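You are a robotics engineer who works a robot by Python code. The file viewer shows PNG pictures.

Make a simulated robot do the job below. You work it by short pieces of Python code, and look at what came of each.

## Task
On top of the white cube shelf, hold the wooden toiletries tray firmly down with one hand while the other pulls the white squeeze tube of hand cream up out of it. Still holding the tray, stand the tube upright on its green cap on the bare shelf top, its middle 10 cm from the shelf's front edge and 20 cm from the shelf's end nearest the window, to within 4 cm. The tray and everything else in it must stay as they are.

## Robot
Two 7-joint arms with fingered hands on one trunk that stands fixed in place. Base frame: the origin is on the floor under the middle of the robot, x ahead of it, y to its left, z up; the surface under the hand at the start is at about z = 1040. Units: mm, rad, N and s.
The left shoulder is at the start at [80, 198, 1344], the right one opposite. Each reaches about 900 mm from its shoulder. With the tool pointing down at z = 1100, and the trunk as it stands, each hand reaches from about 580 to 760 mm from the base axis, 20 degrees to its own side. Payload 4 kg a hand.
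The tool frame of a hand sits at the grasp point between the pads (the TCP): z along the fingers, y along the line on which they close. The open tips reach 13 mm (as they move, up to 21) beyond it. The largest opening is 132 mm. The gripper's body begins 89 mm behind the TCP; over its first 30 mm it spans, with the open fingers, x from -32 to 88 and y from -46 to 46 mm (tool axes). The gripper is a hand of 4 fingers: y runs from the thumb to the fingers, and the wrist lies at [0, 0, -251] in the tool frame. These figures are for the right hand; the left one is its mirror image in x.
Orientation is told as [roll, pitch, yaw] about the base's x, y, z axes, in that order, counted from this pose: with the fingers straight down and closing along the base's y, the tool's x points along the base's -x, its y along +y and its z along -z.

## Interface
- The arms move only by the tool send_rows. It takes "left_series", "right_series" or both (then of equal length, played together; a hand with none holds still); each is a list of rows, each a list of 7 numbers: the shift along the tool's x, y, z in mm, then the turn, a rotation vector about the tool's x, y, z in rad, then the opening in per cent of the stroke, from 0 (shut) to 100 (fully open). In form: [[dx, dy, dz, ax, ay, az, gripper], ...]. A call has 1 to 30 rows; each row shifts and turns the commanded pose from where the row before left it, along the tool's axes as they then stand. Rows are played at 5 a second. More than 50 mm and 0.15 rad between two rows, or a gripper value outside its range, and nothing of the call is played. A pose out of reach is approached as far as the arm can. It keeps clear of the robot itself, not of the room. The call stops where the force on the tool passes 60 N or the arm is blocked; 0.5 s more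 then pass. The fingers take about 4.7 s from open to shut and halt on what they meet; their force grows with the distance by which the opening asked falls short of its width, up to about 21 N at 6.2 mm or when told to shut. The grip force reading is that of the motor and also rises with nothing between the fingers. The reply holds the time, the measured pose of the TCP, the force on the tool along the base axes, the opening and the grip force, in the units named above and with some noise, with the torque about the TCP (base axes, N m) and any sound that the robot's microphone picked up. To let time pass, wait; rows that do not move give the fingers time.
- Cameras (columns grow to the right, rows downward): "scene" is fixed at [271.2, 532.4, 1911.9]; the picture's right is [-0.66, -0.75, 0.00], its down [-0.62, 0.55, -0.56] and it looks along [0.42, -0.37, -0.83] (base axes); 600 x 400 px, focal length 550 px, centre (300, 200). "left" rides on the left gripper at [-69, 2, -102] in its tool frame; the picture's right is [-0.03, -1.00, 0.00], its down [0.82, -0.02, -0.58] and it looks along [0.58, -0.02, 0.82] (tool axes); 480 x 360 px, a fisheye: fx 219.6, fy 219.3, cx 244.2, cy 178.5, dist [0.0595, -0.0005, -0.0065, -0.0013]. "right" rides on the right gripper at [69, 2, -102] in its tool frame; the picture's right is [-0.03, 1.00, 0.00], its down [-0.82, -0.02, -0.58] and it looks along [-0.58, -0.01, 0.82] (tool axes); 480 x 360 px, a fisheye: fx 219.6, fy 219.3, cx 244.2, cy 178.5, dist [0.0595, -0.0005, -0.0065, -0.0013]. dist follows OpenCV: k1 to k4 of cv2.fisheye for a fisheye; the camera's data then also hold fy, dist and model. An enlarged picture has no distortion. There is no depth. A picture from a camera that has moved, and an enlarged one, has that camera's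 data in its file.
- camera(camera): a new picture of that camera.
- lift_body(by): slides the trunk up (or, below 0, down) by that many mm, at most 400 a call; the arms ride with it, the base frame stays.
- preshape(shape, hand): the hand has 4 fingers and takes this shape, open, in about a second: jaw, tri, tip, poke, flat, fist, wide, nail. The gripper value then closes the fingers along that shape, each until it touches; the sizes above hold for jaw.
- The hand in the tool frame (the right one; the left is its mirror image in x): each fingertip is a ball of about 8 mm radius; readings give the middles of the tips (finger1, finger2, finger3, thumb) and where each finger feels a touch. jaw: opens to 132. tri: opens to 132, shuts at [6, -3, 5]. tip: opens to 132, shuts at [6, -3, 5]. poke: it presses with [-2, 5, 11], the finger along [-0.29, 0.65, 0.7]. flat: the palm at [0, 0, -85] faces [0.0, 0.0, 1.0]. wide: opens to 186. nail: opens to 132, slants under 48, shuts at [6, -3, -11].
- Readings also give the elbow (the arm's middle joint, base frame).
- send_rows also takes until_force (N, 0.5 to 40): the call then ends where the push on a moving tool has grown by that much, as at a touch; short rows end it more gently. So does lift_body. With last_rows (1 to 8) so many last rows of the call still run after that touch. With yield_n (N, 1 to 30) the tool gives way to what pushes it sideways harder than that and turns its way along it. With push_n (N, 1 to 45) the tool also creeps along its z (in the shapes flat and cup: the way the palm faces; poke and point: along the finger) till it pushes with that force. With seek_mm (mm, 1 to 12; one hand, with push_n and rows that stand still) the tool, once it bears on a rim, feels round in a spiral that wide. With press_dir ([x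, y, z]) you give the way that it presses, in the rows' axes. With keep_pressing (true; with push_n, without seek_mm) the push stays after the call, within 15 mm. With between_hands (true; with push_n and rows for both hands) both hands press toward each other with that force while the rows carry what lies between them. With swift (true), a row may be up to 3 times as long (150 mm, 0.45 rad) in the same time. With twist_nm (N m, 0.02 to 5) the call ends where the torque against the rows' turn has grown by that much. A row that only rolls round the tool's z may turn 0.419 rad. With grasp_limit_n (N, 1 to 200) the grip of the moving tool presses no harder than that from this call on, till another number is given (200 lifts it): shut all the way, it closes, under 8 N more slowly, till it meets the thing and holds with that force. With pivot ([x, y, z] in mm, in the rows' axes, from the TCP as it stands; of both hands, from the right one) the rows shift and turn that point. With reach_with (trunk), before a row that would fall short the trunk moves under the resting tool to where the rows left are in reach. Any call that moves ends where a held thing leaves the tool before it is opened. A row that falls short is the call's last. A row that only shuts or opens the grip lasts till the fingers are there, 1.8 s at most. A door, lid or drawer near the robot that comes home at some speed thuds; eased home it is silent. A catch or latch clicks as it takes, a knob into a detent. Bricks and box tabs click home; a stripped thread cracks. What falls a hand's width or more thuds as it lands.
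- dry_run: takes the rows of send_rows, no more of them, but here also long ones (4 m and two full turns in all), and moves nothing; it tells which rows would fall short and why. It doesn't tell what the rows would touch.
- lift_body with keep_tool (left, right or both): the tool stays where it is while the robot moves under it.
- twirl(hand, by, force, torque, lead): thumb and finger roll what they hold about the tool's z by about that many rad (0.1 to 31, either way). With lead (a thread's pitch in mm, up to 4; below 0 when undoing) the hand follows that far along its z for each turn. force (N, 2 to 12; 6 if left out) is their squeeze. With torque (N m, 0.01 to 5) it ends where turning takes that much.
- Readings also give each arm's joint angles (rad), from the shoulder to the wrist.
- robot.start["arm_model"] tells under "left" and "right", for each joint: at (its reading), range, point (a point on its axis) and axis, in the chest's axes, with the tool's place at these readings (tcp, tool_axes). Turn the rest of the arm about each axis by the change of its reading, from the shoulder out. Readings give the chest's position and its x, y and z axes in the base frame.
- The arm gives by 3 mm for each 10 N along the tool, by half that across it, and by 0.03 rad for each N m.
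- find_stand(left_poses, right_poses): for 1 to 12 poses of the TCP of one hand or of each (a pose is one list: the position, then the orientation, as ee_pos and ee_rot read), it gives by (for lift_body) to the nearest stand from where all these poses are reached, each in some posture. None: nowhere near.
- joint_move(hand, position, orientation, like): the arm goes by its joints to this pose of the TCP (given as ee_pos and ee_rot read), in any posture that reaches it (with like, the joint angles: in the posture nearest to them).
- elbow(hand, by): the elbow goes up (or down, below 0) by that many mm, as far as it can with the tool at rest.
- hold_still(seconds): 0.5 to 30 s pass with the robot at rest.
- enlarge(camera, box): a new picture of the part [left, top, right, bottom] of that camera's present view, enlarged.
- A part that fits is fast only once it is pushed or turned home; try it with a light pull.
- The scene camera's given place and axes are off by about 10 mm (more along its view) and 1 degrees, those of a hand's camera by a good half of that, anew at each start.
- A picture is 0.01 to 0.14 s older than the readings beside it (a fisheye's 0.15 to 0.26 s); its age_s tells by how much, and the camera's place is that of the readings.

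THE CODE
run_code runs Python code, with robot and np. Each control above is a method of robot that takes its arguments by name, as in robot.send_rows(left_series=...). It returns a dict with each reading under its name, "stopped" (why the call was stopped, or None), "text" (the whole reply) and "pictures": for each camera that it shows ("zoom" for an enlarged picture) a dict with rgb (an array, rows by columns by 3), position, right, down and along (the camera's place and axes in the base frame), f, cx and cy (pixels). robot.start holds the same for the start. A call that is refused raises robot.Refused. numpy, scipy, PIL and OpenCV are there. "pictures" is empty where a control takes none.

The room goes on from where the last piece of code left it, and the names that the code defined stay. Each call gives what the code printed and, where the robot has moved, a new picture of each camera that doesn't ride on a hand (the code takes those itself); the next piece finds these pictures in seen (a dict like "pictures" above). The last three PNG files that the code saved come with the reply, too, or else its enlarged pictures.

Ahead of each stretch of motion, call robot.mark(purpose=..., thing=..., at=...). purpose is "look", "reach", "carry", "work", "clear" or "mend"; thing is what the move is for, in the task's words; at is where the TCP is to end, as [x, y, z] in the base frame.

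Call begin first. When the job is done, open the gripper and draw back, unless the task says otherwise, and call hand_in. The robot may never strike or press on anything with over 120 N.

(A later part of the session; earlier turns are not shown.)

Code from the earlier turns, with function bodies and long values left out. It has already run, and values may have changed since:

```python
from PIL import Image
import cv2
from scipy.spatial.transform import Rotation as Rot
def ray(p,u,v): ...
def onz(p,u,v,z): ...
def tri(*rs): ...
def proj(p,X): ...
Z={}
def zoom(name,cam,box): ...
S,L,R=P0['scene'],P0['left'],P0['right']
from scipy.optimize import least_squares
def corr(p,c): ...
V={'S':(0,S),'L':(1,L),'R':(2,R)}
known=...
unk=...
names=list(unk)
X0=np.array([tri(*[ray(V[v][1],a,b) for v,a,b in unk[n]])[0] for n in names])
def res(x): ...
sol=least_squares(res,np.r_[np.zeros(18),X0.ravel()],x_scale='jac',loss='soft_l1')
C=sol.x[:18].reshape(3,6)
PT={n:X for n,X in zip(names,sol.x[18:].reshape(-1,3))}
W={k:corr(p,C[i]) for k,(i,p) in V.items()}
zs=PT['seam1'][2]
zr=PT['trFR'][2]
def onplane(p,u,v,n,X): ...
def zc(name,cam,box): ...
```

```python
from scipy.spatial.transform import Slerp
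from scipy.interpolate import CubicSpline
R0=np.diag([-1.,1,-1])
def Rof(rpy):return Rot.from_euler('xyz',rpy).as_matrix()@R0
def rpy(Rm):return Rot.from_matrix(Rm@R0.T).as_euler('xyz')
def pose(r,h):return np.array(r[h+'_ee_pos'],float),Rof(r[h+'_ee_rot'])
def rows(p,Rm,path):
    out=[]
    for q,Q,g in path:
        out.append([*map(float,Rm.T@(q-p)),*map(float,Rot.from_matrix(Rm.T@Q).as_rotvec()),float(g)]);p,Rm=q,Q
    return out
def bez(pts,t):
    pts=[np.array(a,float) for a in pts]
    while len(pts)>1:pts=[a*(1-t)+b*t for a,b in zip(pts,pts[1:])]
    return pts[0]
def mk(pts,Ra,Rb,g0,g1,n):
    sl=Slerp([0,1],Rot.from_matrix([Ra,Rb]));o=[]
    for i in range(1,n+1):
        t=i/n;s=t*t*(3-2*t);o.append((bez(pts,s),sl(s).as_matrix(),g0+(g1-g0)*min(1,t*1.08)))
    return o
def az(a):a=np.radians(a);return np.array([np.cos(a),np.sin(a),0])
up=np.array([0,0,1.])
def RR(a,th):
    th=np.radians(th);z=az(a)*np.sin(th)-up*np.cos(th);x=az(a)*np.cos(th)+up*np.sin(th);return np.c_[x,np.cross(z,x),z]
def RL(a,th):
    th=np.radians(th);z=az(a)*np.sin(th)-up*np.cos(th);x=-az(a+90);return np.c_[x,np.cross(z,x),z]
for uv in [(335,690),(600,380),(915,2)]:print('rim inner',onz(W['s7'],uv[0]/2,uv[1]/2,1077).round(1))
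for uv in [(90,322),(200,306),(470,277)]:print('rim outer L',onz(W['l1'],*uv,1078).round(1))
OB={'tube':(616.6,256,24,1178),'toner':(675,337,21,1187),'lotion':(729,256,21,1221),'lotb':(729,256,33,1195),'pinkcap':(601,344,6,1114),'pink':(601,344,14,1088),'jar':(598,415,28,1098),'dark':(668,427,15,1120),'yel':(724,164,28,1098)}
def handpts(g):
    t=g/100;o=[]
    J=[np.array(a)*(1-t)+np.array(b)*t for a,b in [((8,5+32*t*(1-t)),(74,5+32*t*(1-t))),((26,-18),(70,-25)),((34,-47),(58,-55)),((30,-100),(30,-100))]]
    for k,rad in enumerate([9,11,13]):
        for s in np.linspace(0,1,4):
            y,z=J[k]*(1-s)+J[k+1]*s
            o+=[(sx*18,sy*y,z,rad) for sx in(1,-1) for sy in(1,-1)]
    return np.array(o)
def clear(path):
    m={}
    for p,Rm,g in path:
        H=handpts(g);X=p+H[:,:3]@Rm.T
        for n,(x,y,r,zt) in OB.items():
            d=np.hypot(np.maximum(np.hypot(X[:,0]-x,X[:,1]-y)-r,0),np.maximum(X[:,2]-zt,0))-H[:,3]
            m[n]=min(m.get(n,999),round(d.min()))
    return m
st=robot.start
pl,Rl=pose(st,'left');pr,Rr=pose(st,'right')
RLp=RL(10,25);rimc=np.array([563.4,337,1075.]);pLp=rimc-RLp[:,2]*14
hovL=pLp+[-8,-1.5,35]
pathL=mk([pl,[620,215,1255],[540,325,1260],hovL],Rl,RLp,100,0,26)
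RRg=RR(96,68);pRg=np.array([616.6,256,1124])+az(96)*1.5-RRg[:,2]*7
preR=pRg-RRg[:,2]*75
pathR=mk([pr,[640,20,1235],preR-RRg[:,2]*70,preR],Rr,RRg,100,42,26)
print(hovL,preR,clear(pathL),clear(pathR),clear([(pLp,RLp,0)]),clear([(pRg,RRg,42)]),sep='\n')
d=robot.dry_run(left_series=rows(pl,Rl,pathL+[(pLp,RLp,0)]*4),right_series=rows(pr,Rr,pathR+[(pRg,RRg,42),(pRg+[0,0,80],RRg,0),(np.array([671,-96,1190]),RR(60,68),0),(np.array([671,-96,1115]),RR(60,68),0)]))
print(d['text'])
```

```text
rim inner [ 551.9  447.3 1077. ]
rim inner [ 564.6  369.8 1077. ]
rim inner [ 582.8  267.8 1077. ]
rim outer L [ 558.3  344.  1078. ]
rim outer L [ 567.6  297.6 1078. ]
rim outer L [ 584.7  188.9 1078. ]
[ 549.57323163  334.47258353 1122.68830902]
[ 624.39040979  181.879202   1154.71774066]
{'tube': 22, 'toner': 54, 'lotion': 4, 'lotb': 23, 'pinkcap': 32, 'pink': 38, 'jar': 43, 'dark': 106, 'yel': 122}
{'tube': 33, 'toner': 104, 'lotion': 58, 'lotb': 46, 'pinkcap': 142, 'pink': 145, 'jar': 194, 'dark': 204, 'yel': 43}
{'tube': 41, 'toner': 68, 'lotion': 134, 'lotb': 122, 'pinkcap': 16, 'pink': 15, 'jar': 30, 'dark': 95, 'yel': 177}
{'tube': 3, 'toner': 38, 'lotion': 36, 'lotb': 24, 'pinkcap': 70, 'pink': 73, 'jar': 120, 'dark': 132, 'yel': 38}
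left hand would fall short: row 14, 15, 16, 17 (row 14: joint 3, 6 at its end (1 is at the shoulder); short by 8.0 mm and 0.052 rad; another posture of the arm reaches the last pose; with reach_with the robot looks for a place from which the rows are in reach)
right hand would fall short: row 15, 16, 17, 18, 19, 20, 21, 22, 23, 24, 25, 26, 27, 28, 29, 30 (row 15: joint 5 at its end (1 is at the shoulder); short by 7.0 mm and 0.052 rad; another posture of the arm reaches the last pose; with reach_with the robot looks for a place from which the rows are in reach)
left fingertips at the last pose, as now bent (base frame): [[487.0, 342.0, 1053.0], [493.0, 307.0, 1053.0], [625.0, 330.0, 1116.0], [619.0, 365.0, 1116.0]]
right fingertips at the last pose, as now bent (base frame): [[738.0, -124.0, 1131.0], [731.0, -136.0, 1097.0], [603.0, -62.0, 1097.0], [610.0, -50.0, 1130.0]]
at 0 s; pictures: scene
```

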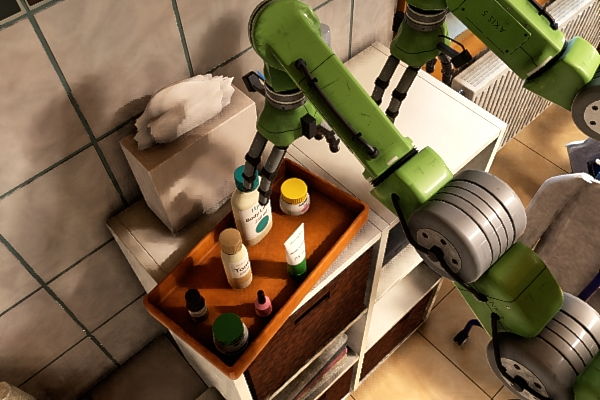

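```python
AM=st['arm_model'];CP=np.array(st['chest position']);CA=np.array(st['chest axes']).T
def fk(h,q,dz=0,allp=False):
    m=AM[h];Rm=np.eye(3);t=np.zeros(3);ps=[]
    for i in range(7):
        a=np.array(m['axis'][i]);a=a/np.linalg.norm(a);p=np.array(m['point'][i])
        ps.append(CP+[0,0,dz]+CA@(Rm@p+t))
        Q=cv2.Rodrigues(a*(q[i]-m['at'][i]))[0]
        t=t+Rm@(p-Q@p);Rm=Rm@Q
    P=CP+[0,0,dz]+CA@(Rm@np.array(m['tcp'])+t);O=CA@Rm@np.array(m['tool_axes']).T
    return (P,O,np.array(ps)) if allp else (P,O)
def ik(h,p,Rm,q0,dz=0,w=1.0):
    rg=np.array(AM[h]['range']);q0=np.clip(q0,rg[:,0]+1e-3,rg[:,1]-1e-3)
    def f(q):
        P,O=fk(h,q,dz);return np.r_[P-p,300*Rot.from_matrix(O@Rm.T).as_rotvec(),w*(q-q0)]
    s=least_squares(f,q0,bounds=(rg[:,0],rg[:,1]),max_nfev=60);return s.x,float(np.linalg.norm(s.fun[:6]))
qL=np.array(st['left_joint angles']);qR=np.array(st['right_joint angles'])
np.set_printoptions(suppress=True,linewidth=160)
print(fk('left',qL)[0],fk('right',qR)[0])
def track(h,q,path,dz=0,show=2):
    for i,(p,Rm,g) in enumerate(path):
        q,e=ik(h,p,Rm,q,dz)
        if i%show==0 or i==len(path)-1:print(i,q.round(2),round(e,1),fk(h,q,dz,True)[2][[2,3,5]].round().tolist())
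    return q
track('left',qL,pathL);track('right',qR,pathR)
for a in [40,55,70,85,100]:
    for th in [25,35,45,55,68]:
        Rm=RR(a,th);q,e=ik('right',np.array([616.6,256,1128]),Rm,np.array([-.6,1.1,.6,.3,2.4,1.8,1.5]))
        print(a,th,q.round(2),round(e,1))
```

```text
[ 676.05605853  197.32434611 1236.74920827] [ 652.57624186  -53.44205401 1237.47732156]
0 [ 0.    1.33  0.58  0.07  2.05  2.63 -2.65] 0.0 [[243.0, 198.0, 1304.0], [389.0, 198.0, 1395.0], [682.0, 198.0, 1485.0]]
2 [ 0.01  1.26  0.69  0.06  2.04  2.66 -2.63] 0.0 [[240.0, 199.0, 1293.0], [382.0, 200.0, 1389.0], [673.0, 203.0, 1487.0]]
4 [ 0.02  1.15  0.87  0.04  2.01  2.72 -2.58] 0.0 [[232.0, 201.0, 1275.0], [369.0, 205.0, 1380.0], [655.0, 212.0, 1490.0]]
6 [ 0.05  1.    1.07  0.04  1.97  2.79 -2.52] 0.0 [[221.0, 205.0, 1254.0], [350.0, 212.0, 1366.0], [630.0, 226.0, 1493.0]]
8 [ 0.09  0.84  1.28  0.06  1.93  2.85 -2.43] 0.0 [[204.0, 209.0, 1232.0], [329.0, 220.0, 1350.0], [599.0, 244.0, 1494.0]]
10 [ 0.14  0.67  1.47  0.09  1.95  2.86 -2.29] 0.0 [[183.0, 212.0, 1212.0], [304.0, 229.0, 1333.0], [565.0, 265.0, 1491.0]]
12 [ 0.19  0.48  1.61  0.18  1.96  2.86 -2.13] 0.0 [[156.0, 212.0, 1195.0], [281.0, 237.0, 1311.0], [532.0, 285.0, 1482.0]]
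14 [ 0.24  0.3   1.66  0.37  1.98  2.86 -1.97] 3.1 [[128.0, 210.0, 1183.0], [266.0, 244.0, 1280.0], [504.0, 302.0, 1465.0]]
16 [ 0.28  0.13  1.66  0.6   1.98  2.86 -1.82] 0.0 [[100.0, 204.0, 1177.0], [250.0, 248.0, 1248.0], [477.0, 314.0, 1444.0]]
18 [ 0.31  0.02  1.56  0.84  1.99  2.84 -1.65] 0.0 [[83.0, 199.0, 1176.0], [242.0, 250.0, 1213.0], [461.0, 320.0, 1417.0]]
20 [ 0.32 -0.03  1.42  1.05  2.01  2.79 -1.49] 0.0 [[74.0, 196.0, 1176.0], [238.0, 250.0, 1180.0], [451.0, 321.0, 1390.0]]
22 [ 0.32 -0.05  1.29  1.21  2.04  2.74 -1.34] 0.0 [[72.0, 195.0, 1176.0], [234.0, 249.0, 1155.0], [446.0, 319.0, 1366.0]]
24 [ 0.31 -0.05  1.21  1.28  2.06  2.69 -1.25] 0.0 [[72.0, 195.0, 1176.0], [232.0, 247.0, 1142.0], [445.0, 316.0, 1352.0]]
25 [ 0.31 -0.05  1.2   1.29  2.07  2.69 -1.24] 0.0 [[72.0, 195.0, 1176.0], [232.0, 247.0, 1140.0], [445.0, 316.0, 1350.0]]
0 [-0.24  1.27  0.59  0.19  1.86  2.85  0.54] 0.0 [[235.0, -159.0, 1294.0], [381.0, -122.0, 1377.0], [660.0, -53.0, 1487.0]]
2 [-0.24  1.32  0.53  0.19  1.89  2.86  0.58] 0.0 [[237.0, -159.0, 1302.0], [385.0, -122.0, 1382.0], [666.0, -53.0, 1486.0]]
4 [-0.24  1.4   0.4   0.19  1.97  2.86  0.69] 0.0 [[241.0, -159.0, 1316.0], [391.0, -122.0, 1390.0], [676.0, -54.0, 1483.0]]
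6 [-0.23  1.51  0.21  0.25  2.07  2.86  0.83] 0.0 [[243.0, -159.0, 1333.0], [400.0, -122.0, 1393.0], [688.0, -55.0, 1475.0]]
8 [-0.22  1.65 -0.1   0.37  2.25  2.82  1.05] 0.0 [[243.0, -160.0, 1357.0], [407.0, -123.0, 1389.0], [699.0, -57.0, 1460.0]]
10 [-0.22  1.71 -0.21  0.33  2.58  2.6   1.39] 1.6 [[242.0, -162.0, 1368.0], [408.0, -125.0, 1393.0], [705.0, -60.0, 1437.0]]
12 [-0.21  1.67 -0.21  0.33  2.82  2.48  1.66] 0.3 [[243.0, -162.0, 1360.0], [410.0, -126.0, 1377.0], [709.0, -62.0, 1407.0]]
14 [-0.21  1.42 -0.21  0.76  2.86  2.65  1.85] 9.1 [[242.0, -163.0, 1319.0], [408.0, -127.0, 1293.0], [697.0, -65.0, 1377.0]]
16 [-0.22  1.28 -0.21  1.02  2.86  2.75  2.03] 43.7 [[236.0, -162.0, 1295.0], [397.0, -126.0, 1245.0], [673.0, -64.0, 1364.0]]
18 [-0.24  1.2  -0.21  1.17  2.86  2.78  2.2 ] 80.6 [[232.0, -161.0, 1283.0], [388.0, -123.0, 1222.0], [654.0, -60.0, 1360.0]]
20 [-0.25  1.15 -0.21  1.28  2.86  2.78  2.38] 112.1 [[228.0, -159.0, 1276.0], [380.0, -119.0, 1206.0], [636.0, -53.0, 1361.0]]
22 [-0.28  1.11 -0.21  1.38  2.86  2.74  2.54] 134.5 [[224.0, -156.0, 1270.0], [373.0, -114.0, 1194.0], [618.0, -43.0, 1365.0]]
24 [-0.3   1.09 -0.21  1.44  2.86  2.7   2.66] 146.0 [[222.0, -154.0, 1266.0], [367.0, -109.0, 1187.0], [605.0, -35.0, 1368.0]]
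25 [-0.3   1.09 -0.21  1.45  2.86  2.7   2.68] 147.5 [[221.0, -153.0, 1266.0], [367.0, -108.0, 1186.0], [602.0, -34.0, 1368.0]]
40 25 [-0.64  1.13 -0.21  1.48  1.82  2.86  3.  ] 147.0
40 35 [-0.64  1.07 -0.21  1.65  1.84  2.86  3.  ] 161.2
40 45 [-0.64  1.01 -0.21  1.79  1.85  2.86  3.  ] 180.9
40 55 [-0.64  0.97 -0.21  1.93  1.86  2.86  3.  ] 205.1
40 68 [-0.65  0.92 -0.21  2.08  1.87  2.86  3.  ] 241.7
55 25 [-0.63  1.15 -0.21  1.44  1.95  2.86  3.  ] 104.2
55 35 [-0.61  1.08 -0.21  1.6   2.01  2.86  3.  ] 124.3
55 45 [-0.59  1.03 -0.21  1.74  2.05  2.86  3.  ] 150.2
55 55 [-0.58  0.99 -0.21  1.86  2.09  2.86  3.  ] 180.2
55 68 [-0.56  0.94 -0.21  2.    2.13  2.86  3.  ] 223.6
70 25 [-0.6   1.18 -0.21  1.32  2.26  2.66  3.  ] 80.9
70 35 [-0.55  1.12 -0.21  1.45  2.4   2.62  3.  ] 100.7
70 45 [-0.48  1.08 -0.21  1.46  2.67  2.46  3.  ] 125.6
70 55 [-0.43  1.05 -0.21  1.47  2.86  2.33  3.  ] 149.3
70 68 [-0.43  0.99 -0.21  1.62  2.86  2.36  3.  ] 191.6
85 25 [-0.56  1.29 -0.21  1.    2.67  2.28  3.  ] 41.3
85 35 [-0.5   1.23 -0.21  1.07  2.86  2.2   3.  ] 50.5
85 45 [-0.49  1.14 -0.21  1.27  2.86  2.27  3.  ] 75.9
85 55 [-0.48  1.07 -0.21  1.41  2.86  2.33  3.  ] 113.5
85 68 [-0.46  1.02 -0.21  1.55  2.86  2.38  3.  ] 168.7
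100 25 [-0.57  1.47 -0.21  0.58  2.86  2.01  2.94] 11.7
100 35 [-0.53  1.28 -0.21  0.96  2.86  2.19  2.9 ] 34.9
100 45 [-0.51  1.19 -0.21  1.17  2.86  2.3   2.89] 72.3
100 55 [-0.49  1.13 -0.21  1.31  2.86  2.38  2.88] 114.1
100 68 [-0.47  1.08 -0.21  1.43  2.86  2.49  2.86] 171.5
at 0 s; pictures: none, as the robot has not moved
```

```python
def RF(a,th):
    M=RR(a,th).copy();M[:,:2]*=-1;return M
for dz in [0,-80]:
  for a in [70,80,90,100]:
    for th in [20,25,30,35,45]:
        q,e=ik('right',np.array([616.6,256,1150]),RF(a,th),np.array([-.6,1.3,.2,.6,2.4,2.2,0]),dz)
        print(dz,a,th,q.round(2),round(e,1),fk('right',q,dz,True)[2][5].round())
```

```text
0 70 20 [-0.63  1.31  0.07  0.59  2.64  2.05  0.34] 0.0 [ 587.  175. 1386.]
0 70 25 [-0.61  1.16  0.15  0.74  2.69  2.07  0.34] 0.0 [ 580.  156. 1378.]
0 70 30 [-0.6   1.05  0.2   0.86  2.75  2.05  0.35] 0.0 [ 574.  138. 1368.]
0 70 35 [-0.58  0.97  0.22  0.96  2.83  2.01  0.38] 0.0 [ 567.  121. 1356.]
0 70 45 [-0.57  1.03 -0.21  1.45  2.86  1.99  0.43] 23.0 [ 539.   99. 1342.]
0 80 20 [-0.61  1.42 -0.02  0.48  2.73  1.99  0.18] 0.0 [ 602.  171. 1386.]
0 80 25 [-0.59  1.25  0.1   0.63  2.76  2.05  0.16] 0.0 [ 598.  151. 1378.]
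0 80 30 [-0.57  1.13  0.16  0.75  2.83  2.05  0.17] 0.0 [ 595.  132. 1368.]
0 80 35 [-0.55  1.22 -0.21  1.13  2.86  2.09  0.17] 6.1 [ 586.  116. 1359.]
0 80 45 [-0.55  1.09 -0.21  1.38  2.86  2.11  0.22] 42.5 [ 555.   96. 1354.]
0 90 20 [-0.6   1.63 -0.21  0.33  2.83  1.87  0.03] 3.9 [ 612.  167. 1386.]
0 90 25 [-0.57  1.41 -0.01  0.48  2.85  1.98 -0.01] 0.0 [ 617.  150. 1378.]
0 90 30 [-0.55  1.36 -0.21  0.85  2.86  2.09 -0.04] 4.8 [ 612.  130. 1369.]
0 90 35 [-0.54  1.27 -0.21  1.04  2.86  2.16 -0.04] 19.7 [ 599.  114. 1365.]
0 90 45 [-0.53  1.16 -0.21  1.28  2.86  2.22 -0.01] 57.4 [ 575.   93. 1364.]
0 100 20 [-0.59  1.63 -0.21  0.33  2.84  1.92 -0.17] 14.0 [ 616.  161. 1384.]
0 100 25 [-0.56  1.53 -0.21  0.53  2.86  2.02 -0.21] 10.5 [ 623.  146. 1378.]
0 100 30 [-0.54  1.41 -0.21  0.76  2.86  2.14 -0.24] 17.1 [ 620.  129. 1373.]
0 100 35 [-0.53  1.33 -0.21  0.93  2.86  2.22 -0.25] 30.8 [ 613.  114. 1370.]
0 100 45 [-0.51  1.22 -0.21  1.15  2.86  2.33 -0.26] 67.5 [ 598.   90. 1369.]
-80 70 20 [-0.63  1.56 -0.01  0.45  2.62  2.1   0.32] 0.0 [ 587.  175. 1386.]
-80 70 25 [-0.61  1.35  0.15  0.63  2.63  2.18  0.29] 0.0 [ 580.  156. 1378.]
-80 70 30 [-0.6   1.22  0.22  0.76  2.68  2.18  0.3 ] 0.0 [ 574.  138. 1368.]
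-80 70 35 [-0.58  1.11  0.26  0.88  2.75  2.15  0.33] 0.0 [ 567.  121. 1356.]
-80 70 45 [-0.55  1.19 -0.21  1.4   2.86  2.11  0.4 ] 6.7 [ 551.   92. 1331.]
-80 80 20 [-0.62  1.76 -0.21  0.33  2.73  1.98  0.18] 2.9 [ 599.  169. 1385.]
-80 80 25 [-0.59  1.46  0.06  0.52  2.72  2.13  0.13] 0.0 [ 598.  151. 1378.]
-80 80 30 [-0.57  1.31  0.16  0.66  2.77  2.16  0.13] 0.0 [ 595.  132. 1368.]
-80 80 35 [-0.55  1.2   0.21  0.77  2.85  2.14  0.15] 0.0 [ 592.  114. 1356.]
-80 80 45 [-0.53  1.24 -0.21  1.32  2.86  2.21  0.19] 26.7 [ 565.   89. 1343.]
-80 90 20 [-0.6   1.76 -0.21  0.33  2.76  2.01 -0.01] 11.6 [ 604.  162. 1383.]
-80 90 25 [-0.57  1.74 -0.21  0.33  2.86  1.97 -0.01] 2.0 [ 614.  148. 1377.]
-80 90 30 [-0.55  1.49 -0.02  0.54  2.86  2.11 -0.05] 0.0 [ 617.  130. 1368.]
-80 90 35 [-0.53  1.45 -0.21  0.91  2.86  2.22 -0.06] 8.2 [ 608.  112. 1359.]
-80 90 45 [-0.51  1.3  -0.21  1.21  2.86  2.31 -0.03] 42.5 [ 583.   87. 1351.]
-80 100 20 [-0.59  1.75 -0.21  0.33  2.77  2.06 -0.21] 21.5 [ 609.  156. 1381.]
-80 100 25 [-0.56  1.73 -0.21  0.35  2.86  2.04 -0.21] 14.4 [ 619.  142. 1375.]
-80 100 30 [-0.54  1.61 -0.21  0.59  2.86  2.17 -0.25] 13.1 [ 623.  127. 1368.]
-80 100 35 [-0.52  1.5  -0.21  0.8   2.86  2.27 -0.26] 21.5 [ 619.  111. 1362.]
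-80 100 45 [-0.49  1.37 -0.21  1.08  2.86  2.4  -0.27] 53.9 [ 603.   85. 1356.]
at 0 s; pictures: none, as the robot has not moved
```

```python
nT=az(9.8);uT=az(99.8)
def RG(a,th):
    th=np.radians(th);z=az(a)*np.sin(th)-up*np.cos(th);x=np.cross(z,nT);x/=np.linalg.norm(x)
    if x[1]>0:x=-x
    return np.c_[x,np.cross(z,x),z]
def Rz(d):return Rot.from_euler('z',d,degrees=True).as_matrix()
RRg=RG(83,25);print('out of plane',np.degrees(np.arcsin(RRg[:,2]@nT)))
cT=np.array([616.6,256,1150.]);pRg=cT-RRg[:,2]*6
preR=pRg-uT*50+up*50
pathR=mk([pr,[640,60,1235],preR-uT*70+up*30,preR],Rr,RRg,100,30,28)
rimc=np.array([565.5,337.4,1075.]);pLp=rimc-RLp[:,2]*14;hovL=pLp+[-8,-1.5,35]
pathL=mk([pl,[610,210,1250],[555,325,1215],hovL],Rl,RLp,100,0,28)
pathL=[(p,Q,float(np.clip(100-(i-2)*4.3,0,100))) for i,(p,Q,g) in enumerate(pathL)]
print(clear(pathL),clear(pathL[4:]),clear(pathR),clear([(pRg,RRg,30)]),sep='\n')
track('left',qL,pathL,show=4);q=track('right',qR,pathR,show=4)
tail=[(pRg,RRg,30),(pRg+up*55,RRg,0),(np.array([645,80,1210]),Rz(-12)@RRg,0),(np.array([671,-96,1190]),Rz(-25)@RRg,0),(np.array([671,-96,1147]),Rz(-25)@RRg,0)]
track('right',q,tail,show=1)
print(robot.dry_run(left_series=rows(pl,Rl,pathL[1::2]+[(pLp,RLp,0)]*5),right_series=rows(pr,Rr,pathR[1::2]+tail))['text'])
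```

```text
out of plane 7.016208155218322
{'tube': 2, 'toner': 45, 'lotion': 5, 'lotb': 25, 'pinkcap': 27, 'pink': 36, 'jar': 42, 'dark': 102, 'yel': 123}
{'tube': 2, 'toner': 45, 'lotion': 29, 'lotb': 32, 'pinkcap': 27, 'pink': 36, 'jar': 42, 'dark': 102, 'yel': 125}
{'tube': 18, 'toner': 83, 'lotion': 49, 'lotb': 42, 'pinkcap': 135, 'pink': 146, 'jar': 185, 'dark': 194, 'yel': 95}
{'tube': -3, 'toner': 38, 'lotion': 43, 'lotb': 32, 'pinkcap': 68, 'pink': 77, 'jar': 118, 'dark': 132, 'yel': 85}
0 [ 0.    1.33  0.58  0.07  2.05  2.63 -2.65] 0.0 [[243.0, 198.0, 1304.0], [389.0, 198.0, 1395.0], [682.0, 198.0, 1485.0]]
4 [ 0.02  1.15  0.86  0.04  2.01  2.71 -2.59] 0.0 [[233.0, 201.0, 1275.0], [370.0, 203.0, 1379.0], [657.0, 209.0, 1488.0]]
8 [ 0.07  0.85  1.24  0.07  1.95  2.83 -2.45] 0.0 [[206.0, 207.0, 1233.0], [334.0, 216.0, 1348.0], [607.0, 236.0, 1486.0]]
12 [ 0.16  0.51  1.53  0.22  1.96  2.86 -2.2 ] 0.0 [[160.0, 211.0, 1197.0], [292.0, 232.0, 1305.0], [548.0, 274.0, 1470.0]]
16 [ 0.25  0.19  1.59  0.58  1.97  2.86 -1.91] 0.0 [[110.0, 206.0, 1179.0], [262.0, 245.0, 1248.0], [496.0, 306.0, 1437.0]]
20 [ 0.31  0.02  1.41  0.99  1.99  2.83 -1.61] 0.0 [[83.0, 199.0, 1176.0], [246.0, 251.0, 1189.0], [463.0, 320.0, 1395.0]]
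24 [ 0.32 -0.01  1.21  1.26  2.02  2.76 -1.35] 0.0 [[78.0, 197.0, 1176.0], [239.0, 250.0, 1148.0], [449.0, 319.0, 1360.0]]
27 [ 0.31 -0.01  1.15  1.32  2.03  2.73 -1.27] 0.0 [[77.0, 197.0, 1176.0], [237.0, 249.0, 1137.0], [447.0, 317.0, 1350.0]]
0 [-0.25  1.26  0.6   0.19  1.86  2.85  0.53] 0.0 [[235.0, -158.0, 1293.0], [381.0, -122.0, 1376.0], [658.0, -52.0, 1487.0]]
4 [-0.28  1.21  0.65  0.22  1.9   2.82  0.46] 0.0 [[230.0, -153.0, 1284.0], [375.0, -111.0, 1367.0], [646.0, -32.0, 1487.0]]
8 [-0.35  1.14  0.69  0.31  2.    2.75  0.34] 0.0 [[223.0, -145.0, 1273.0], [367.0, -93.0, 1351.0], [627.0, 2.0, 1484.0]]
12 [-0.41  1.1   0.66  0.41  2.17  2.64  0.19] 0.0 [[217.0, -138.0, 1268.0], [362.0, -74.0, 1335.0], [611.0, 34.0, 1478.0]]
16 [-0.46  1.1   0.59  0.48  2.37  2.49  0.03] 0.0 [[214.0, -131.0, 1268.0], [360.0, -59.0, 1323.0], [604.0, 60.0, 1466.0]]
20 [-0.49  1.13  0.5   0.5   2.55  2.36 -0.14] 0.0 [[214.0, -126.0, 1273.0], [360.0, -49.0, 1319.0], [606.0, 81.0, 1451.0]]
24 [-0.5   1.18  0.42  0.49  2.67  2.26 -0.27] 0.0 [[215.0, -123.0, 1280.0], [362.0, -42.0, 1319.0], [610.0, 95.0, 1437.0]]
27 [-0.51  1.19  0.39  0.48  2.7   2.23 -0.31] 0.0 [[216.0, -122.0, 1282.0], [362.0, -40.0, 1320.0], [612.0, 99.0, 1433.0]]
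0 [-0.58  1.24  0.23  0.47  2.8   2.01 -0.16] 0.0 [[212.0, -110.0, 1289.0], [355.0, -16.0, 1308.0], [603.0, 148.0, 1383.0]]
1 [-0.58  1.39  0.2   0.39  2.78  2.06 -0.17] 0.0 [[217.0, -106.0, 1313.0], [357.0, -14.0, 1352.0], [603.0, 148.0, 1438.0]]
2 [-0.32  0.87  0.79  0.55  2.55  2.46 -0.39] 0.0 [[201.0, -157.0, 1236.0], [357.0, -105.0, 1286.0], [610.0, -20.0, 1438.0]]
3 [-0.02  0.68  0.95  0.59  2.51  2.54 -0.51] 0.0 [[186.0, -195.0, 1214.0], [351.0, -192.0, 1260.0], [615.0, -186.0, 1418.0]]
4 [-0.02  0.6   0.91  0.67  2.58  2.45 -0.46] 0.0 [[174.0, -195.0, 1205.0], [344.0, -192.0, 1230.0], [615.0, -186.0, 1375.0]]
every row is in reach
left fingertips at the last pose, as now bent (base frame): [[489.0, 343.0, 1053.0], [495.0, 307.0, 1053.0], [627.0, 331.0, 1116.0], [621.0, 366.0, 1116.0]]
right fingertips at the last pose, as now bent (base frame): [[595.0, -88.0, 1127.0], [604.0, -57.0, 1142.0], [744.0, -102.0, 1159.0], [735.0, -134.0, 1144.0]]
at 0 s; pictures: scene
```

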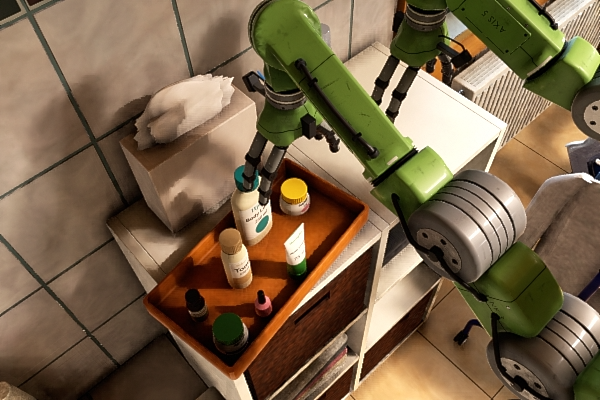

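```python
def leftpath(c1,c2,lead,n=28):
    o=[]
    for i in range(1,n+1):
        t=i/n;s=t*t*(3-2*t);k=1-(1-s)**lead
        Q=Rot.from_rotvec(-az(100)*np.radians(25)*k).as_matrix()@Rz(100*s)@R0
        o.append((bez([pl,c1,c2,hovL],s),Q,float(np.clip(100-(i-3)*4.3,0,100))))
    return o
for c1,c2,lead in [([625,235,1255],[555,335,1245],1.6),([630,240,1255],[555,335,1255],1.8),([625,245,1260],[565,340,1235],1.6)]:
    pa=leftpath(c1,c2,lead);print(clear(pa),clear(pa[4:])['lotion'],np.abs(pa[-1][1]-RLp).max())
    dm=[]
    for (p,Q,g),(p2,Q2,g2) in zip(pa,pathR):
        A=p+handpts(g)[:,:3]@Q.T;B=p2+handpts(g2)[:,:3]@Q2.T
        dm.append((np.linalg.norm(A[:,None]-B[None],axis=2).min()-24,np.linalg.norm(p-251*Q[:,2]-p2+251*Q2[:,2])))
    print(np.array(dm).min(0));print(robot.dry_run(left_series=rows(pl,Rl,pa),right_series=rows(pr,Rr,pathR))['text'].split('\n')[0])
```

```text
{'tube': 15, 'toner': 43, 'lotion': 6, 'lotb': 25, 'pinkcap': 29, 'pink': 36, 'jar': 42, 'dark': 102, 'yel': 123} 29 2.220446049250313e-16
[ 65.56547122 226.53927406]
every row is in reach
{'tube': 19, 'toner': 44, 'lotion': 6, 'lotb': 25, 'pinkcap': 30, 'pink': 36, 'jar': 42, 'dark': 103, 'yel': 123} 28 2.220446049250313e-16
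[ 67.91565241 228.17645581]
every row is in reach
{'tube': 13, 'toner': 36, 'lotion': 6, 'lotb': 25, 'pinkcap': 28, 'pink': 36, 'jar': 42, 'dark': 99, 'yel': 123} 30 2.220446049250313e-16
[ 70.81571918 231.23576043]
every row is in reach
at 0 s; pictures: scene
```

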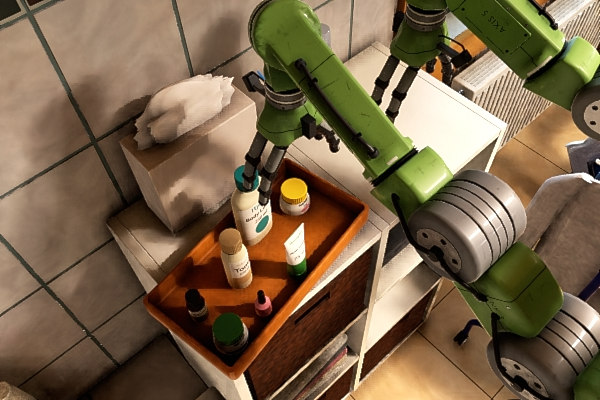

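```python
pathL=leftpath([628,238,1260],[553,335,1260],1.9);print(clear(pathL))
rl,rr=rows(pl,Rl,pathL),rows(pr,Rr,pathR)
t=robot.dry_run(left_series=rl,right_series=rr)['text'];print(t.split('\n')[0])
# hand-camera corrections, kept in the tool frame
CT={'left':np.r_[Rl.T@C[1,:3],Rl.T@C[1,3:]],'right':np.r_[Rr.T@C[2,:3],Rr.T@C[2,3:]]}
def snap(name,cam,box=None,gam=0.7):
    rr_=robot.enlarge(camera=cam,box=box) if box else robot.camera(camera=cam)
    p=rr_['pictures']['zoom' if box else cam];Z[name]=p
    if cam=='scene':c=C[0]
    else:Q=pose(last,cam)[1];c=np.r_[Q@CT[cam][:3],Q@CT[cam][3:]]
    W[name]=corr(p,c)
    im=Image.fromarray(p['rgb']).point(lambda a:int(255*(a/255)**gam));im.resize((im.width*2,im.height*2),Image.LANCZOS).save(name+'.png')
if t.startswith('every'):
    robot.mark(purpose='reach',thing='wooden toiletries tray (left hand); tube of hand cream (right hand)',at=[float(v) for v in pLp])
    last=robot.send_rows(left_series=rl,right_series=rr);print(last['text'])
    snap('la','left');snap('ra','right')
```

```text
{'tube': 21, 'toner': 47, 'lotion': 6, 'lotb': 25, 'pinkcap': 30, 'pink': 36, 'jar': 42, 'dark': 103, 'yel': 123}
every row is in reach
t: 6.9
left_ee_pos: [546.7, 334.0, 1123.6]
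left_ee_rot: [-0.44, 0.002, 1.742]
left_wrist_force: [0.4, 0.7, 0.2]
left_moment: [0.05, -0.01, -0.02]
left_width: 0.0
left_finger_force: 2.9
left_shape: jaw
left_fingertips: [[-18.4, 8.3, 5.2], [17.7, 6.3, 5.1], [18.4, -5.7, 4.7], [-18.1, -4.8, 5.8]]
left_joint angles: [0.318, -0.143, 1.335, 1.218, 2.152, 2.594, -1.162]
left_elbow: [220.0, 241.1, 1145.9]
right_ee_pos: [622.0, 202.4, 1206.5]
right_ee_rot: [-0.123, -0.418, 1.738]
right_wrist_force: [0.0, -0.1, 0.2]
right_moment: [0.0, 0.02, 0.02]
right_width: 39.2
right_finger_force: 0.1
right_shape: jaw
right_fingertips: [[17.7, 26.2, 5.0], [-18.2, 27.6, 4.9], [-17.4, -27.2, 5.8], [18.4, -28.4, 5.0]]
right_joint angles: [-0.51, 1.124, 0.518, 0.433, 2.697, 2.239, -0.307]
right_elbow: [356.2, -42.1, 1320.4]
left joints allow a turn about the tool's z of: [1.92, -4.363]
right joints allow a turn about the tool's z of: [3.316, -2.618]
trunk travel left (down, up): [-754.0, 86.0]
chest position: [4.2, 1.6, 1344.5]
chest axes: [[1.0, 0.0, -0.0027], [0.0, 1.0, -0.0012], [0.0027, 0.0012, 1.0]]
at 7 s; pictures: scene, la.png, ra.png
```

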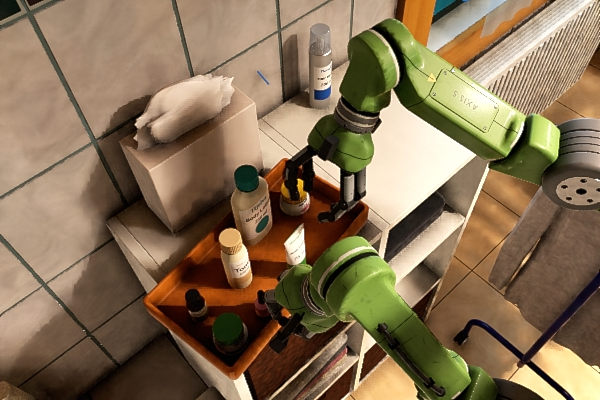

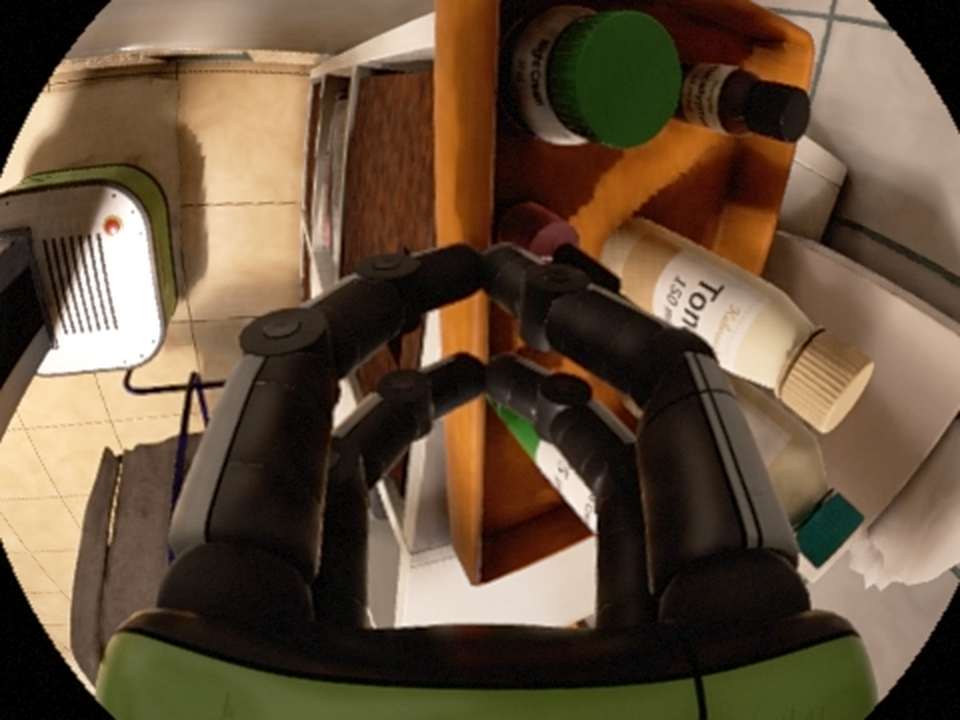

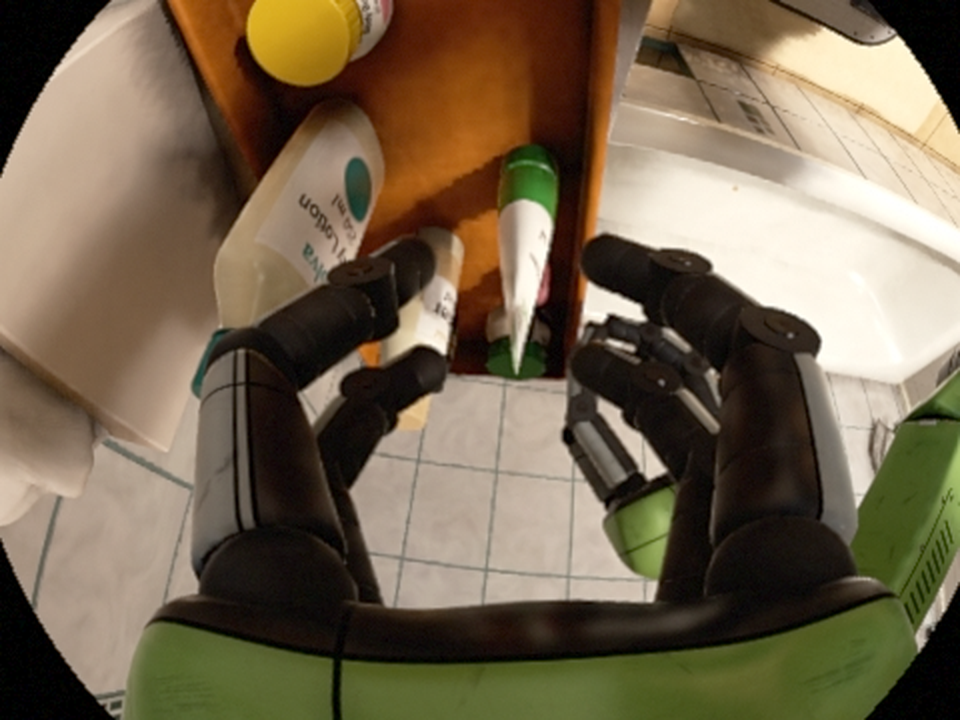

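```python
p1,R1=pose(last,'left');p2,R2=pose(last,'right')
for uv,x in [((388,263),-28),((556,275),-28),((282,330),-30),((402,380),8),((566,390),8),((460,268),-18),((506,270),-18),((465,373),18),((504,375),18)]:
    X=onplane(W['la'],uv[0]/2,uv[1]/2,R1[:,0],p1+R1[:,0]*x);print(uv,(R1.T@(X-p1)).round(1))
for uv,x in [((362,268),28),((678,260),28),((786,326),30),((409,263),18),((608,259),18),((427,369),-18),((592,364),-18)]:
    X=onplane(W['ra'],uv[0]/2,uv[1]/2,R2[:,0],p2+R2[:,0]*x);print('R',uv,(R2.T@(X-p2)).round(1))
snap('lb','left',[190,10,350,170]);snap('rb','right',[200,65,330,195]);snap('sb','scene',[250,205,340,295])
```

```text
(388, 263) [-28.   21.6  -3. ]
(556, 275) [-28.  -19.7  -8.2]
(282, 330) [-30.   35.1 -38.2]
(402, 380) [ 8.  20.7 -4.6]
(566, 390) [  8.  -26.8  -7.6]
(460, 268) [-18.    4.6  16.8]
(506, 270) [-18.   -9.   16.1]
(465, 373) [18.   3.  12.5]
(504, 375) [ 18.  -10.   11.8]
R (362, 268) [ 28.  -29.8 -21.3]
R (678, 260) [ 28.   39.5 -19.4]
R (786, 326) [ 30.   47.8 -50.5]
R (409, 263) [ 18.  -24.6   3.6]
R (608, 259) [18.  29.8  4. ]
R (427, 369) [-18.  -23.3   3.3]
R (592, 364) [-18.   29.    4.2]
at 7 s; pictures: lb.png, rb.png, sb.png
```

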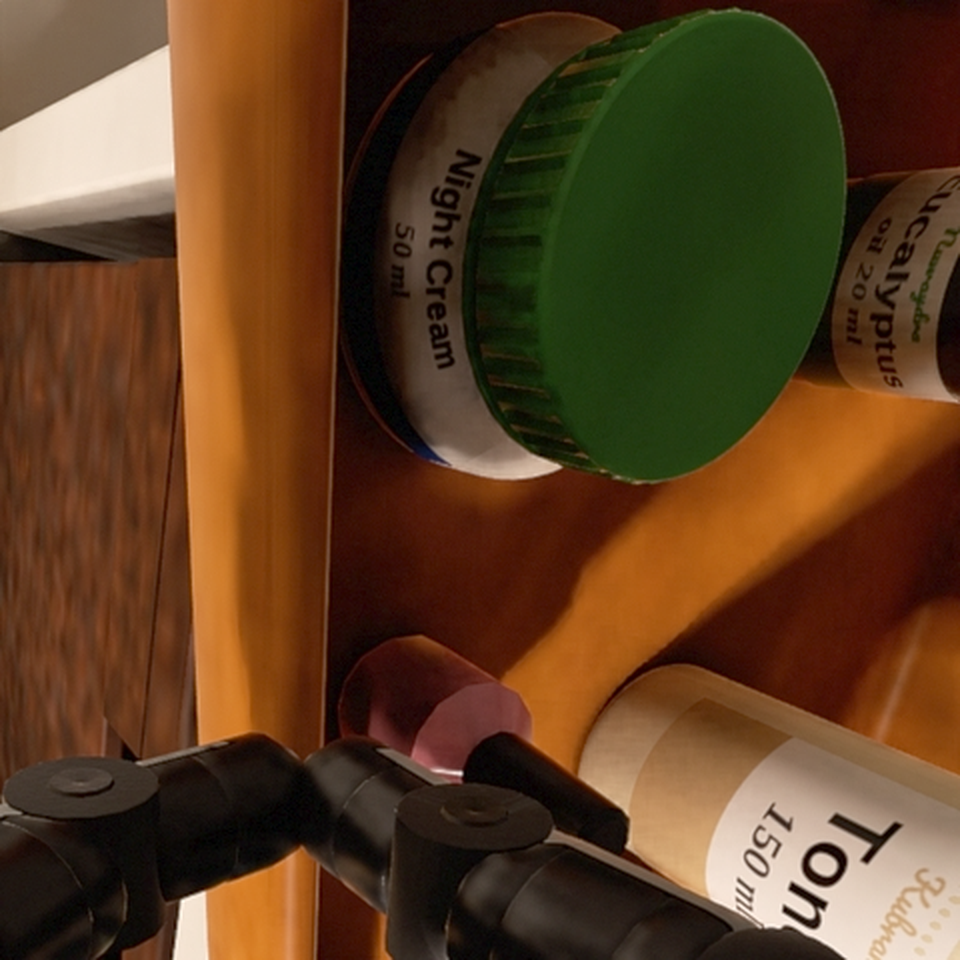

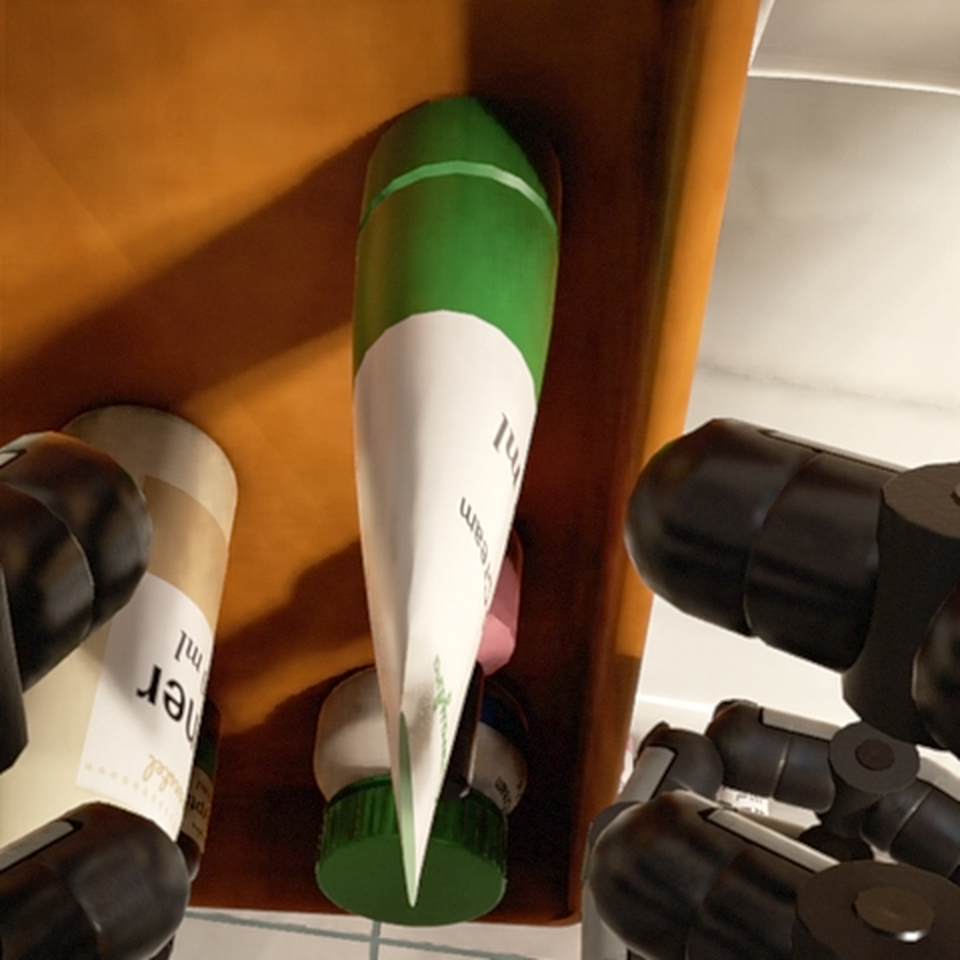

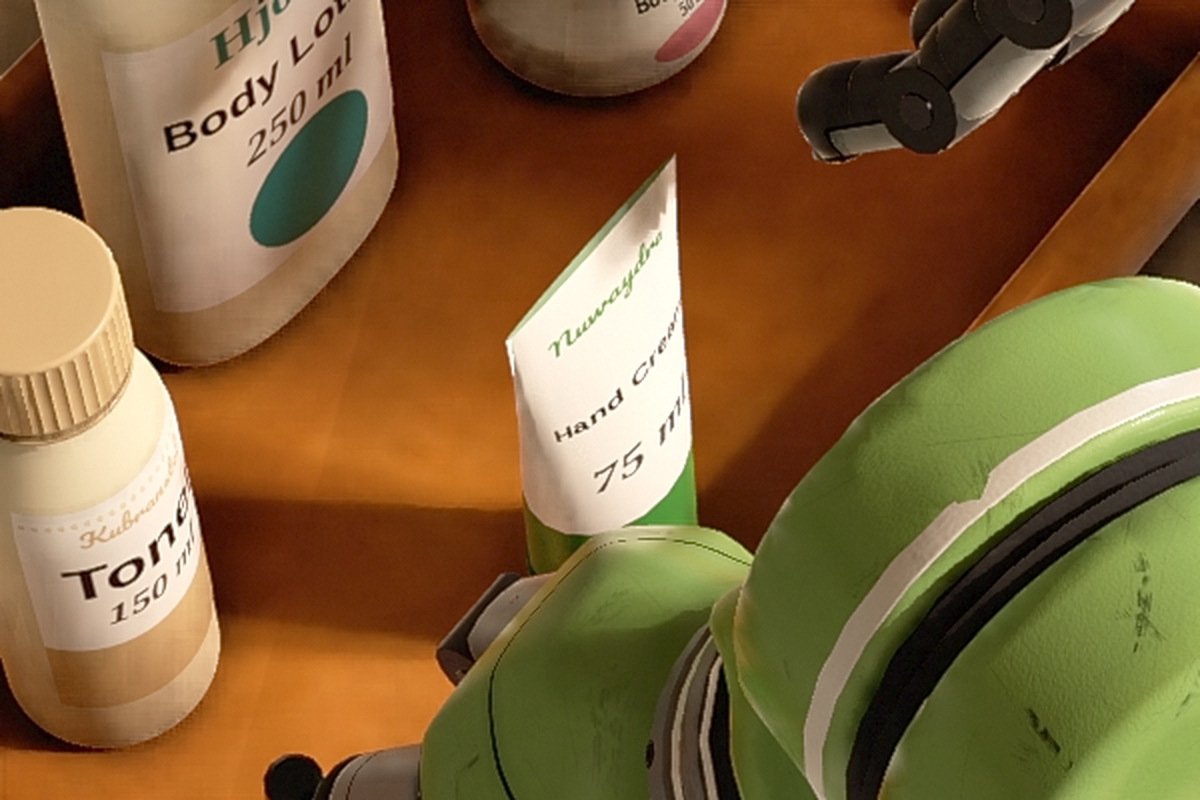

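```python
RT={k:(Rl if i==1 else Rr if i==2 else np.eye(3)) for k,(i,p) in V.items()}
for k in ['la','lb']:V[k]=(1,Z[k]);RT[k]=R1
for k in ['ra','rb']:V[k]=(2,Z[k]);RT[k]=R2
for k in ['s7','s8','sb']:V[k]=(0,Z[k]);RT[k]=np.eye(3)
unk2={k:list(v) for k,v in unk.items()}
unk2['crR']+=[('rb',206.5,453),('sb',337.5,77)];unk2['jar']=[('s7',152,188),('lb',347,123),('rb',206,437)]
unk2['pink']+=[('lb',309,419)];unk2['toner']+=[('la',423,198)];unk2['yel']+=[('ra',149,20)];unk2['dark']+=[('la',396,57)];unk2['trFR']+=[('la',238.5,291)]
known2=known+[(p2+R2@[18,-27.4,5],[('ra',204.5,131.5)]),(p2+R2@[18,27.4,5],[('ra',304,129.5)]),(p2+R2@[-18,-27.4,5],[('ra',213.5,184.5)]),(p2+R2@[-18,27.4,5],[('ra',296,182),('sb',420,55)]),
 (p1+R1@[-18,0.6,5],[('lb',151,390)]),(p1+R1@[18,0.6,5],[('la',242.5,187),('rb',356,374)])]
nm=list(unk2);X0=np.array([PT.get(n,np.array([598,415,1098.])) for n in nm])
def cam(v,Cc):
    i,p=V[v];return corr(p,np.r_[RT[v]@Cc[i,:3],RT[v]@Cc[i,3:]])
def res2(x):
    Cc=x[:18].reshape(3,6);X=x[18:].reshape(-1,3);r=[];cs={v:cam(v,Cc) for v in V}
    for i,(sp,sr) in enumerate([(10,.017),(5,.009),(5,.009)]):r+=list(Cc[i,:3]/sp)+list(Cc[i,3:]/sr)
    def add(Xp,obs,k):
        for v,a,b in obs:
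            i=V[v][0];o,d=ray(cs[v],a,b);e=np.array(Xp)-o;r.extend(np.cross(e/np.linalg.norm(e),d)/([.0015,.006,.006][i]*k[i]))
    for Xp,obs in known2:add(Xp,obs,[1.3,1.7,1.7])
    for n,Xp in zip(nm,X):add(Xp,unk2[n],[1,1,1])
    g=lambda n:X[nm.index(n)]
    r+=[g('shFR')[2]-g('seam1')[2],g('seam2')[2]-g('seam1')[2],(g('trFR')[2]-g('trBR')[2])/2,(g('trFR')[2]-g('trBL')[2])/2,g('crR')[2]-g('crL')[2]]
    return np.array(r)
sol=least_squares(res2,np.r_[C[0],CT['left'],CT['right'],X0.ravel()],x_scale='jac',loss='soft_l1',max_nfev=40)
C2=sol.x[:18].reshape(3,6);print(C2.round(4),sol.cost)
PT={n:X for n,X in zip(nm,sol.x[18:].reshape(-1,3))}
for n in nm:print(n,PT[n].round(1))
C[0]=C2[0];CT={'left':C2[1],'right':C2[2]};W.update({v:cam(v,C2) for v in V})
# rim tangent lines in the section across the rim
def sec(v,a,b):
    o,d=ray(W[v],a,b);o=o-rimc;return [round(float(o@nT+(z-1075-o[2])*(d@nT)/d[2]),1) for z in(1070,1075,1080)],round(float((onz(W[v],a,b,1075)-rimc)@uT))
for lab,v,a,b in [('in','lb',169,150),('in','lb',162.5,360),('in','lb',159,470),('out','rb',326,300),('out','rb',312,390),('out','rb',345,200),('in','s7',300,190),('in','s7',457,1),('out','l1',90,322),('out','l1',200,306)]:print(lab,v,sec(v,a,b))
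print('tube mid',[ (z,((onz(W['rb'],a,b,z)-cT)@nT).round(1)) for a,b,z in [(206.5,453,1178),(201,357,1178),(230,125,1066)]])
```

```text
[[ 0.6848 -1.8387  9.1639  0.0237 -0.0131 -0.0178]
 [ 1.1873  0.3164 -3.9109  0.0025  0.0064 -0.0036]
 [-4.1823 -8.3067 -7.2379 -0.0029  0.0001  0.004 ]] 53.14491958804514
crR [ 616.1  235.6 1183.4]
crL [ 610.3  281.3 1182.6]
shFR [ 568.4 -296.1 1040.4]
seam1 [ 570.3   86.4 1040.4]
seam2 [ 569.4   64.8 1040.5]
trFR [ 609.2   87.4 1081.4]
trBR [ 795.   122.4 1081.1]
trBL [ 732.7  487.7 1081.4]
yel [ 721.1  166.2 1100.2]
teal [ 727.  258. 1224.]
dark [ 665.8  429.2 1121.8]
toner [ 672.8  338.3 1188. ]
pink [ 599.1  347.2 1117.8]
jar [ 595.5  418.4 1099.7]
in lb ([9.6, 7.2, 4.7], 68)
in lb ([9.9, 7.4, 4.9], 11)
in lb ([10.0, 7.5, 5.0], -32)
out rb ([-8.8, -8.1, -7.3], -9)
out rb ([-10.0, -9.2, -8.4], 60)
out rb ([-9.1, -8.4, -7.6], -62)
in s7 ([5.5, 3.9, 2.4], 34)
in s7 ([6.0, 4.5, 3.0], -71)
out l1 ([-15.1, -11.9, -8.7], 14)
out l1 ([-13.7, -10.5, -7.4], -34)
tube mid [(1178, np.float64(-2.6)), (1178, np.float64(-2.3)), (1066, np.float64(-3.8))]
at 7 s; pictures: none, as the robot has not moved
```

```python
tgt=rimc+nT*-9.3+uT*4;tgt[2]=1085
robot.mark(purpose='reach',thing='wooden toiletries tray',at=[float(tgt[0]),float(tgt[1]),1090.])
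pa=[(bez([p1,[tgt[0],tgt[1],1112],[tgt[0],tgt[1],1104],[tgt[0],tgt[1],1096]],s),R1,0) for s in np.linspace(0,1,8)[1:]]
pa+=[(np.array([tgt[0],tgt[1],z]),R1,0) for z in(1094,1092,1090,1088,1086,1084)]
last=robot.send_rows(left_series=rows(p1,R1,pa),until_force=2.5);print(last['text'])
pz=last['left_ee_pos'][2]
if last['stopped'] and 1083<pz<1096:
    robot.mark(purpose='work',thing='wooden toiletries tray (hold it down)',at=[float(v) for v in last['left_ee_pos']])
    Q=pose(last,'left')[1]
    last=robot.send_rows(left_series=[[0,0,0,0,0,0,0]]*6,push_n=12,press_dir=[float(v) for v in Q.T@(-up)],keep_pressing=True);print(last['text'])
snap('lc','left');snap('rc','right',[200,65,330,195])
```

```text
t: 9.4
left_ee_pos: [556.3, 341.0, 1095.0]
left_ee_rot: [-0.44, 0.004, 1.742]
left_wrist_force: [0.1, 1.5, -0.6]
left_moment: [-0.03, -0.03, -0.03]
left_width: 0.0
left_finger_force: 2.8
left_shape: jaw
left_fingertips: [[-18.4, 8.3, 5.2], [17.7, 6.3, 5.1], [18.2, -6.9, 4.8], [-18.3, -4.7, 5.0]]
left_joint angles: [0.325, -0.115, 1.206, 1.271, 2.238, 2.489, -1.089]
left_elbow: [219.3, 243.4, 1133.9]
right_ee_pos: [622.3, 202.6, 1206.4]
right_ee_rot: [-0.122, -0.419, 1.74]
right_wrist_force: [-0.8, -0.6, 0.0]
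right_moment: [0.0, -0.03, 0.02]
right_width: 39.2
right_finger_force: 0.1
right_shape: jaw
right_fingertips: [[17.7, 26.2, 5.0], [-18.2, 27.6, 4.9], [-17.4, -27.2, 5.8], [18.4, -28.4, 5.0]]
right_joint angles: [-0.51, 1.124, 0.517, 0.431, 2.697, 2.238, -0.307]
right_elbow: [358.3, -43.0, 1321.5]
left joints allow a turn about the tool's z of: [2.094, -4.363]
trunk travel left (down, up): [-755.0, 85.0]
chest position: [4.3, 1.8, 1344.5]
chest axes: [[1.0, 0.0, -0.0029], [0.0, 1.0, -0.0014], [0.0029, 0.0014, 1.0]]
stopped in row 10 (left hand): the force on the tool changed by as much as was asked; the commanded pose now lies on the row's line, as far along as the tool got
t: 10.8
left_ee_pos: [556.2, 340.2, 1095.7]
left_ee_rot: [-0.453, -0.001, 1.741]
left_wrist_force: [0.0, -0.7, 11.7]
left_mean force: [0.01, 0.39, 9.66]
left_still pressing with: 12
left_moment: [0.08, -0.11, 0.01]
left_width: 0.0
left_finger_force: 5.1
left_shape: jaw
left_fingertips: [[-18.4, 6.9, 4.4], [18.3, 5.7, 3.8], [18.1, -7.3, 3.9], [-18.3, -4.7, 5.0]]
left_touch: [-, -, -, [-15.9, -3.6, 10.7]]
left_joint angles: [0.325, -0.117, 1.189, 1.29, 2.253, 2.466, -1.075]
left_elbow: [219.3, 244.0, 1129.2]
right_ee_pos: [621.1, 202.7, 1206.2]
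right_ee_rot: [-0.123, -0.419, 1.74]
right_wrist_force: [-0.6, 0.8, -0.2]
right_mean force: [-0.03, 0.23, -0.12]
right_moment: [0.01, -0.01, 0.0]
right_width: 39.2
right_finger_force: 0.1
right_shape: jaw
right_fingertips: [[17.7, 26.2, 5.0], [-18.2, 27.6, 4.9], [-17.4, -27.2, 5.8], [18.4, -28.4, 5.0]]
right_joint angles: [-0.51, 1.129, 0.511, 0.429, 2.698, 2.234, -0.305]
right_elbow: [357.7, -46.1, 1319.7]
left joints allow a turn about the tool's z of: [2.094, -4.363]
trunk travel left (down, up): [-755.0, 85.0]
chest position: [2.8, 2.6, 1345.2]
chest axes: [[1.0, -0.0001, -0.0015], [0.0001, 1.0, -0.0006], [0.0015, 0.0006, 1.0]]
at 11 s; pictures: scene, lc.png, rc.png
```

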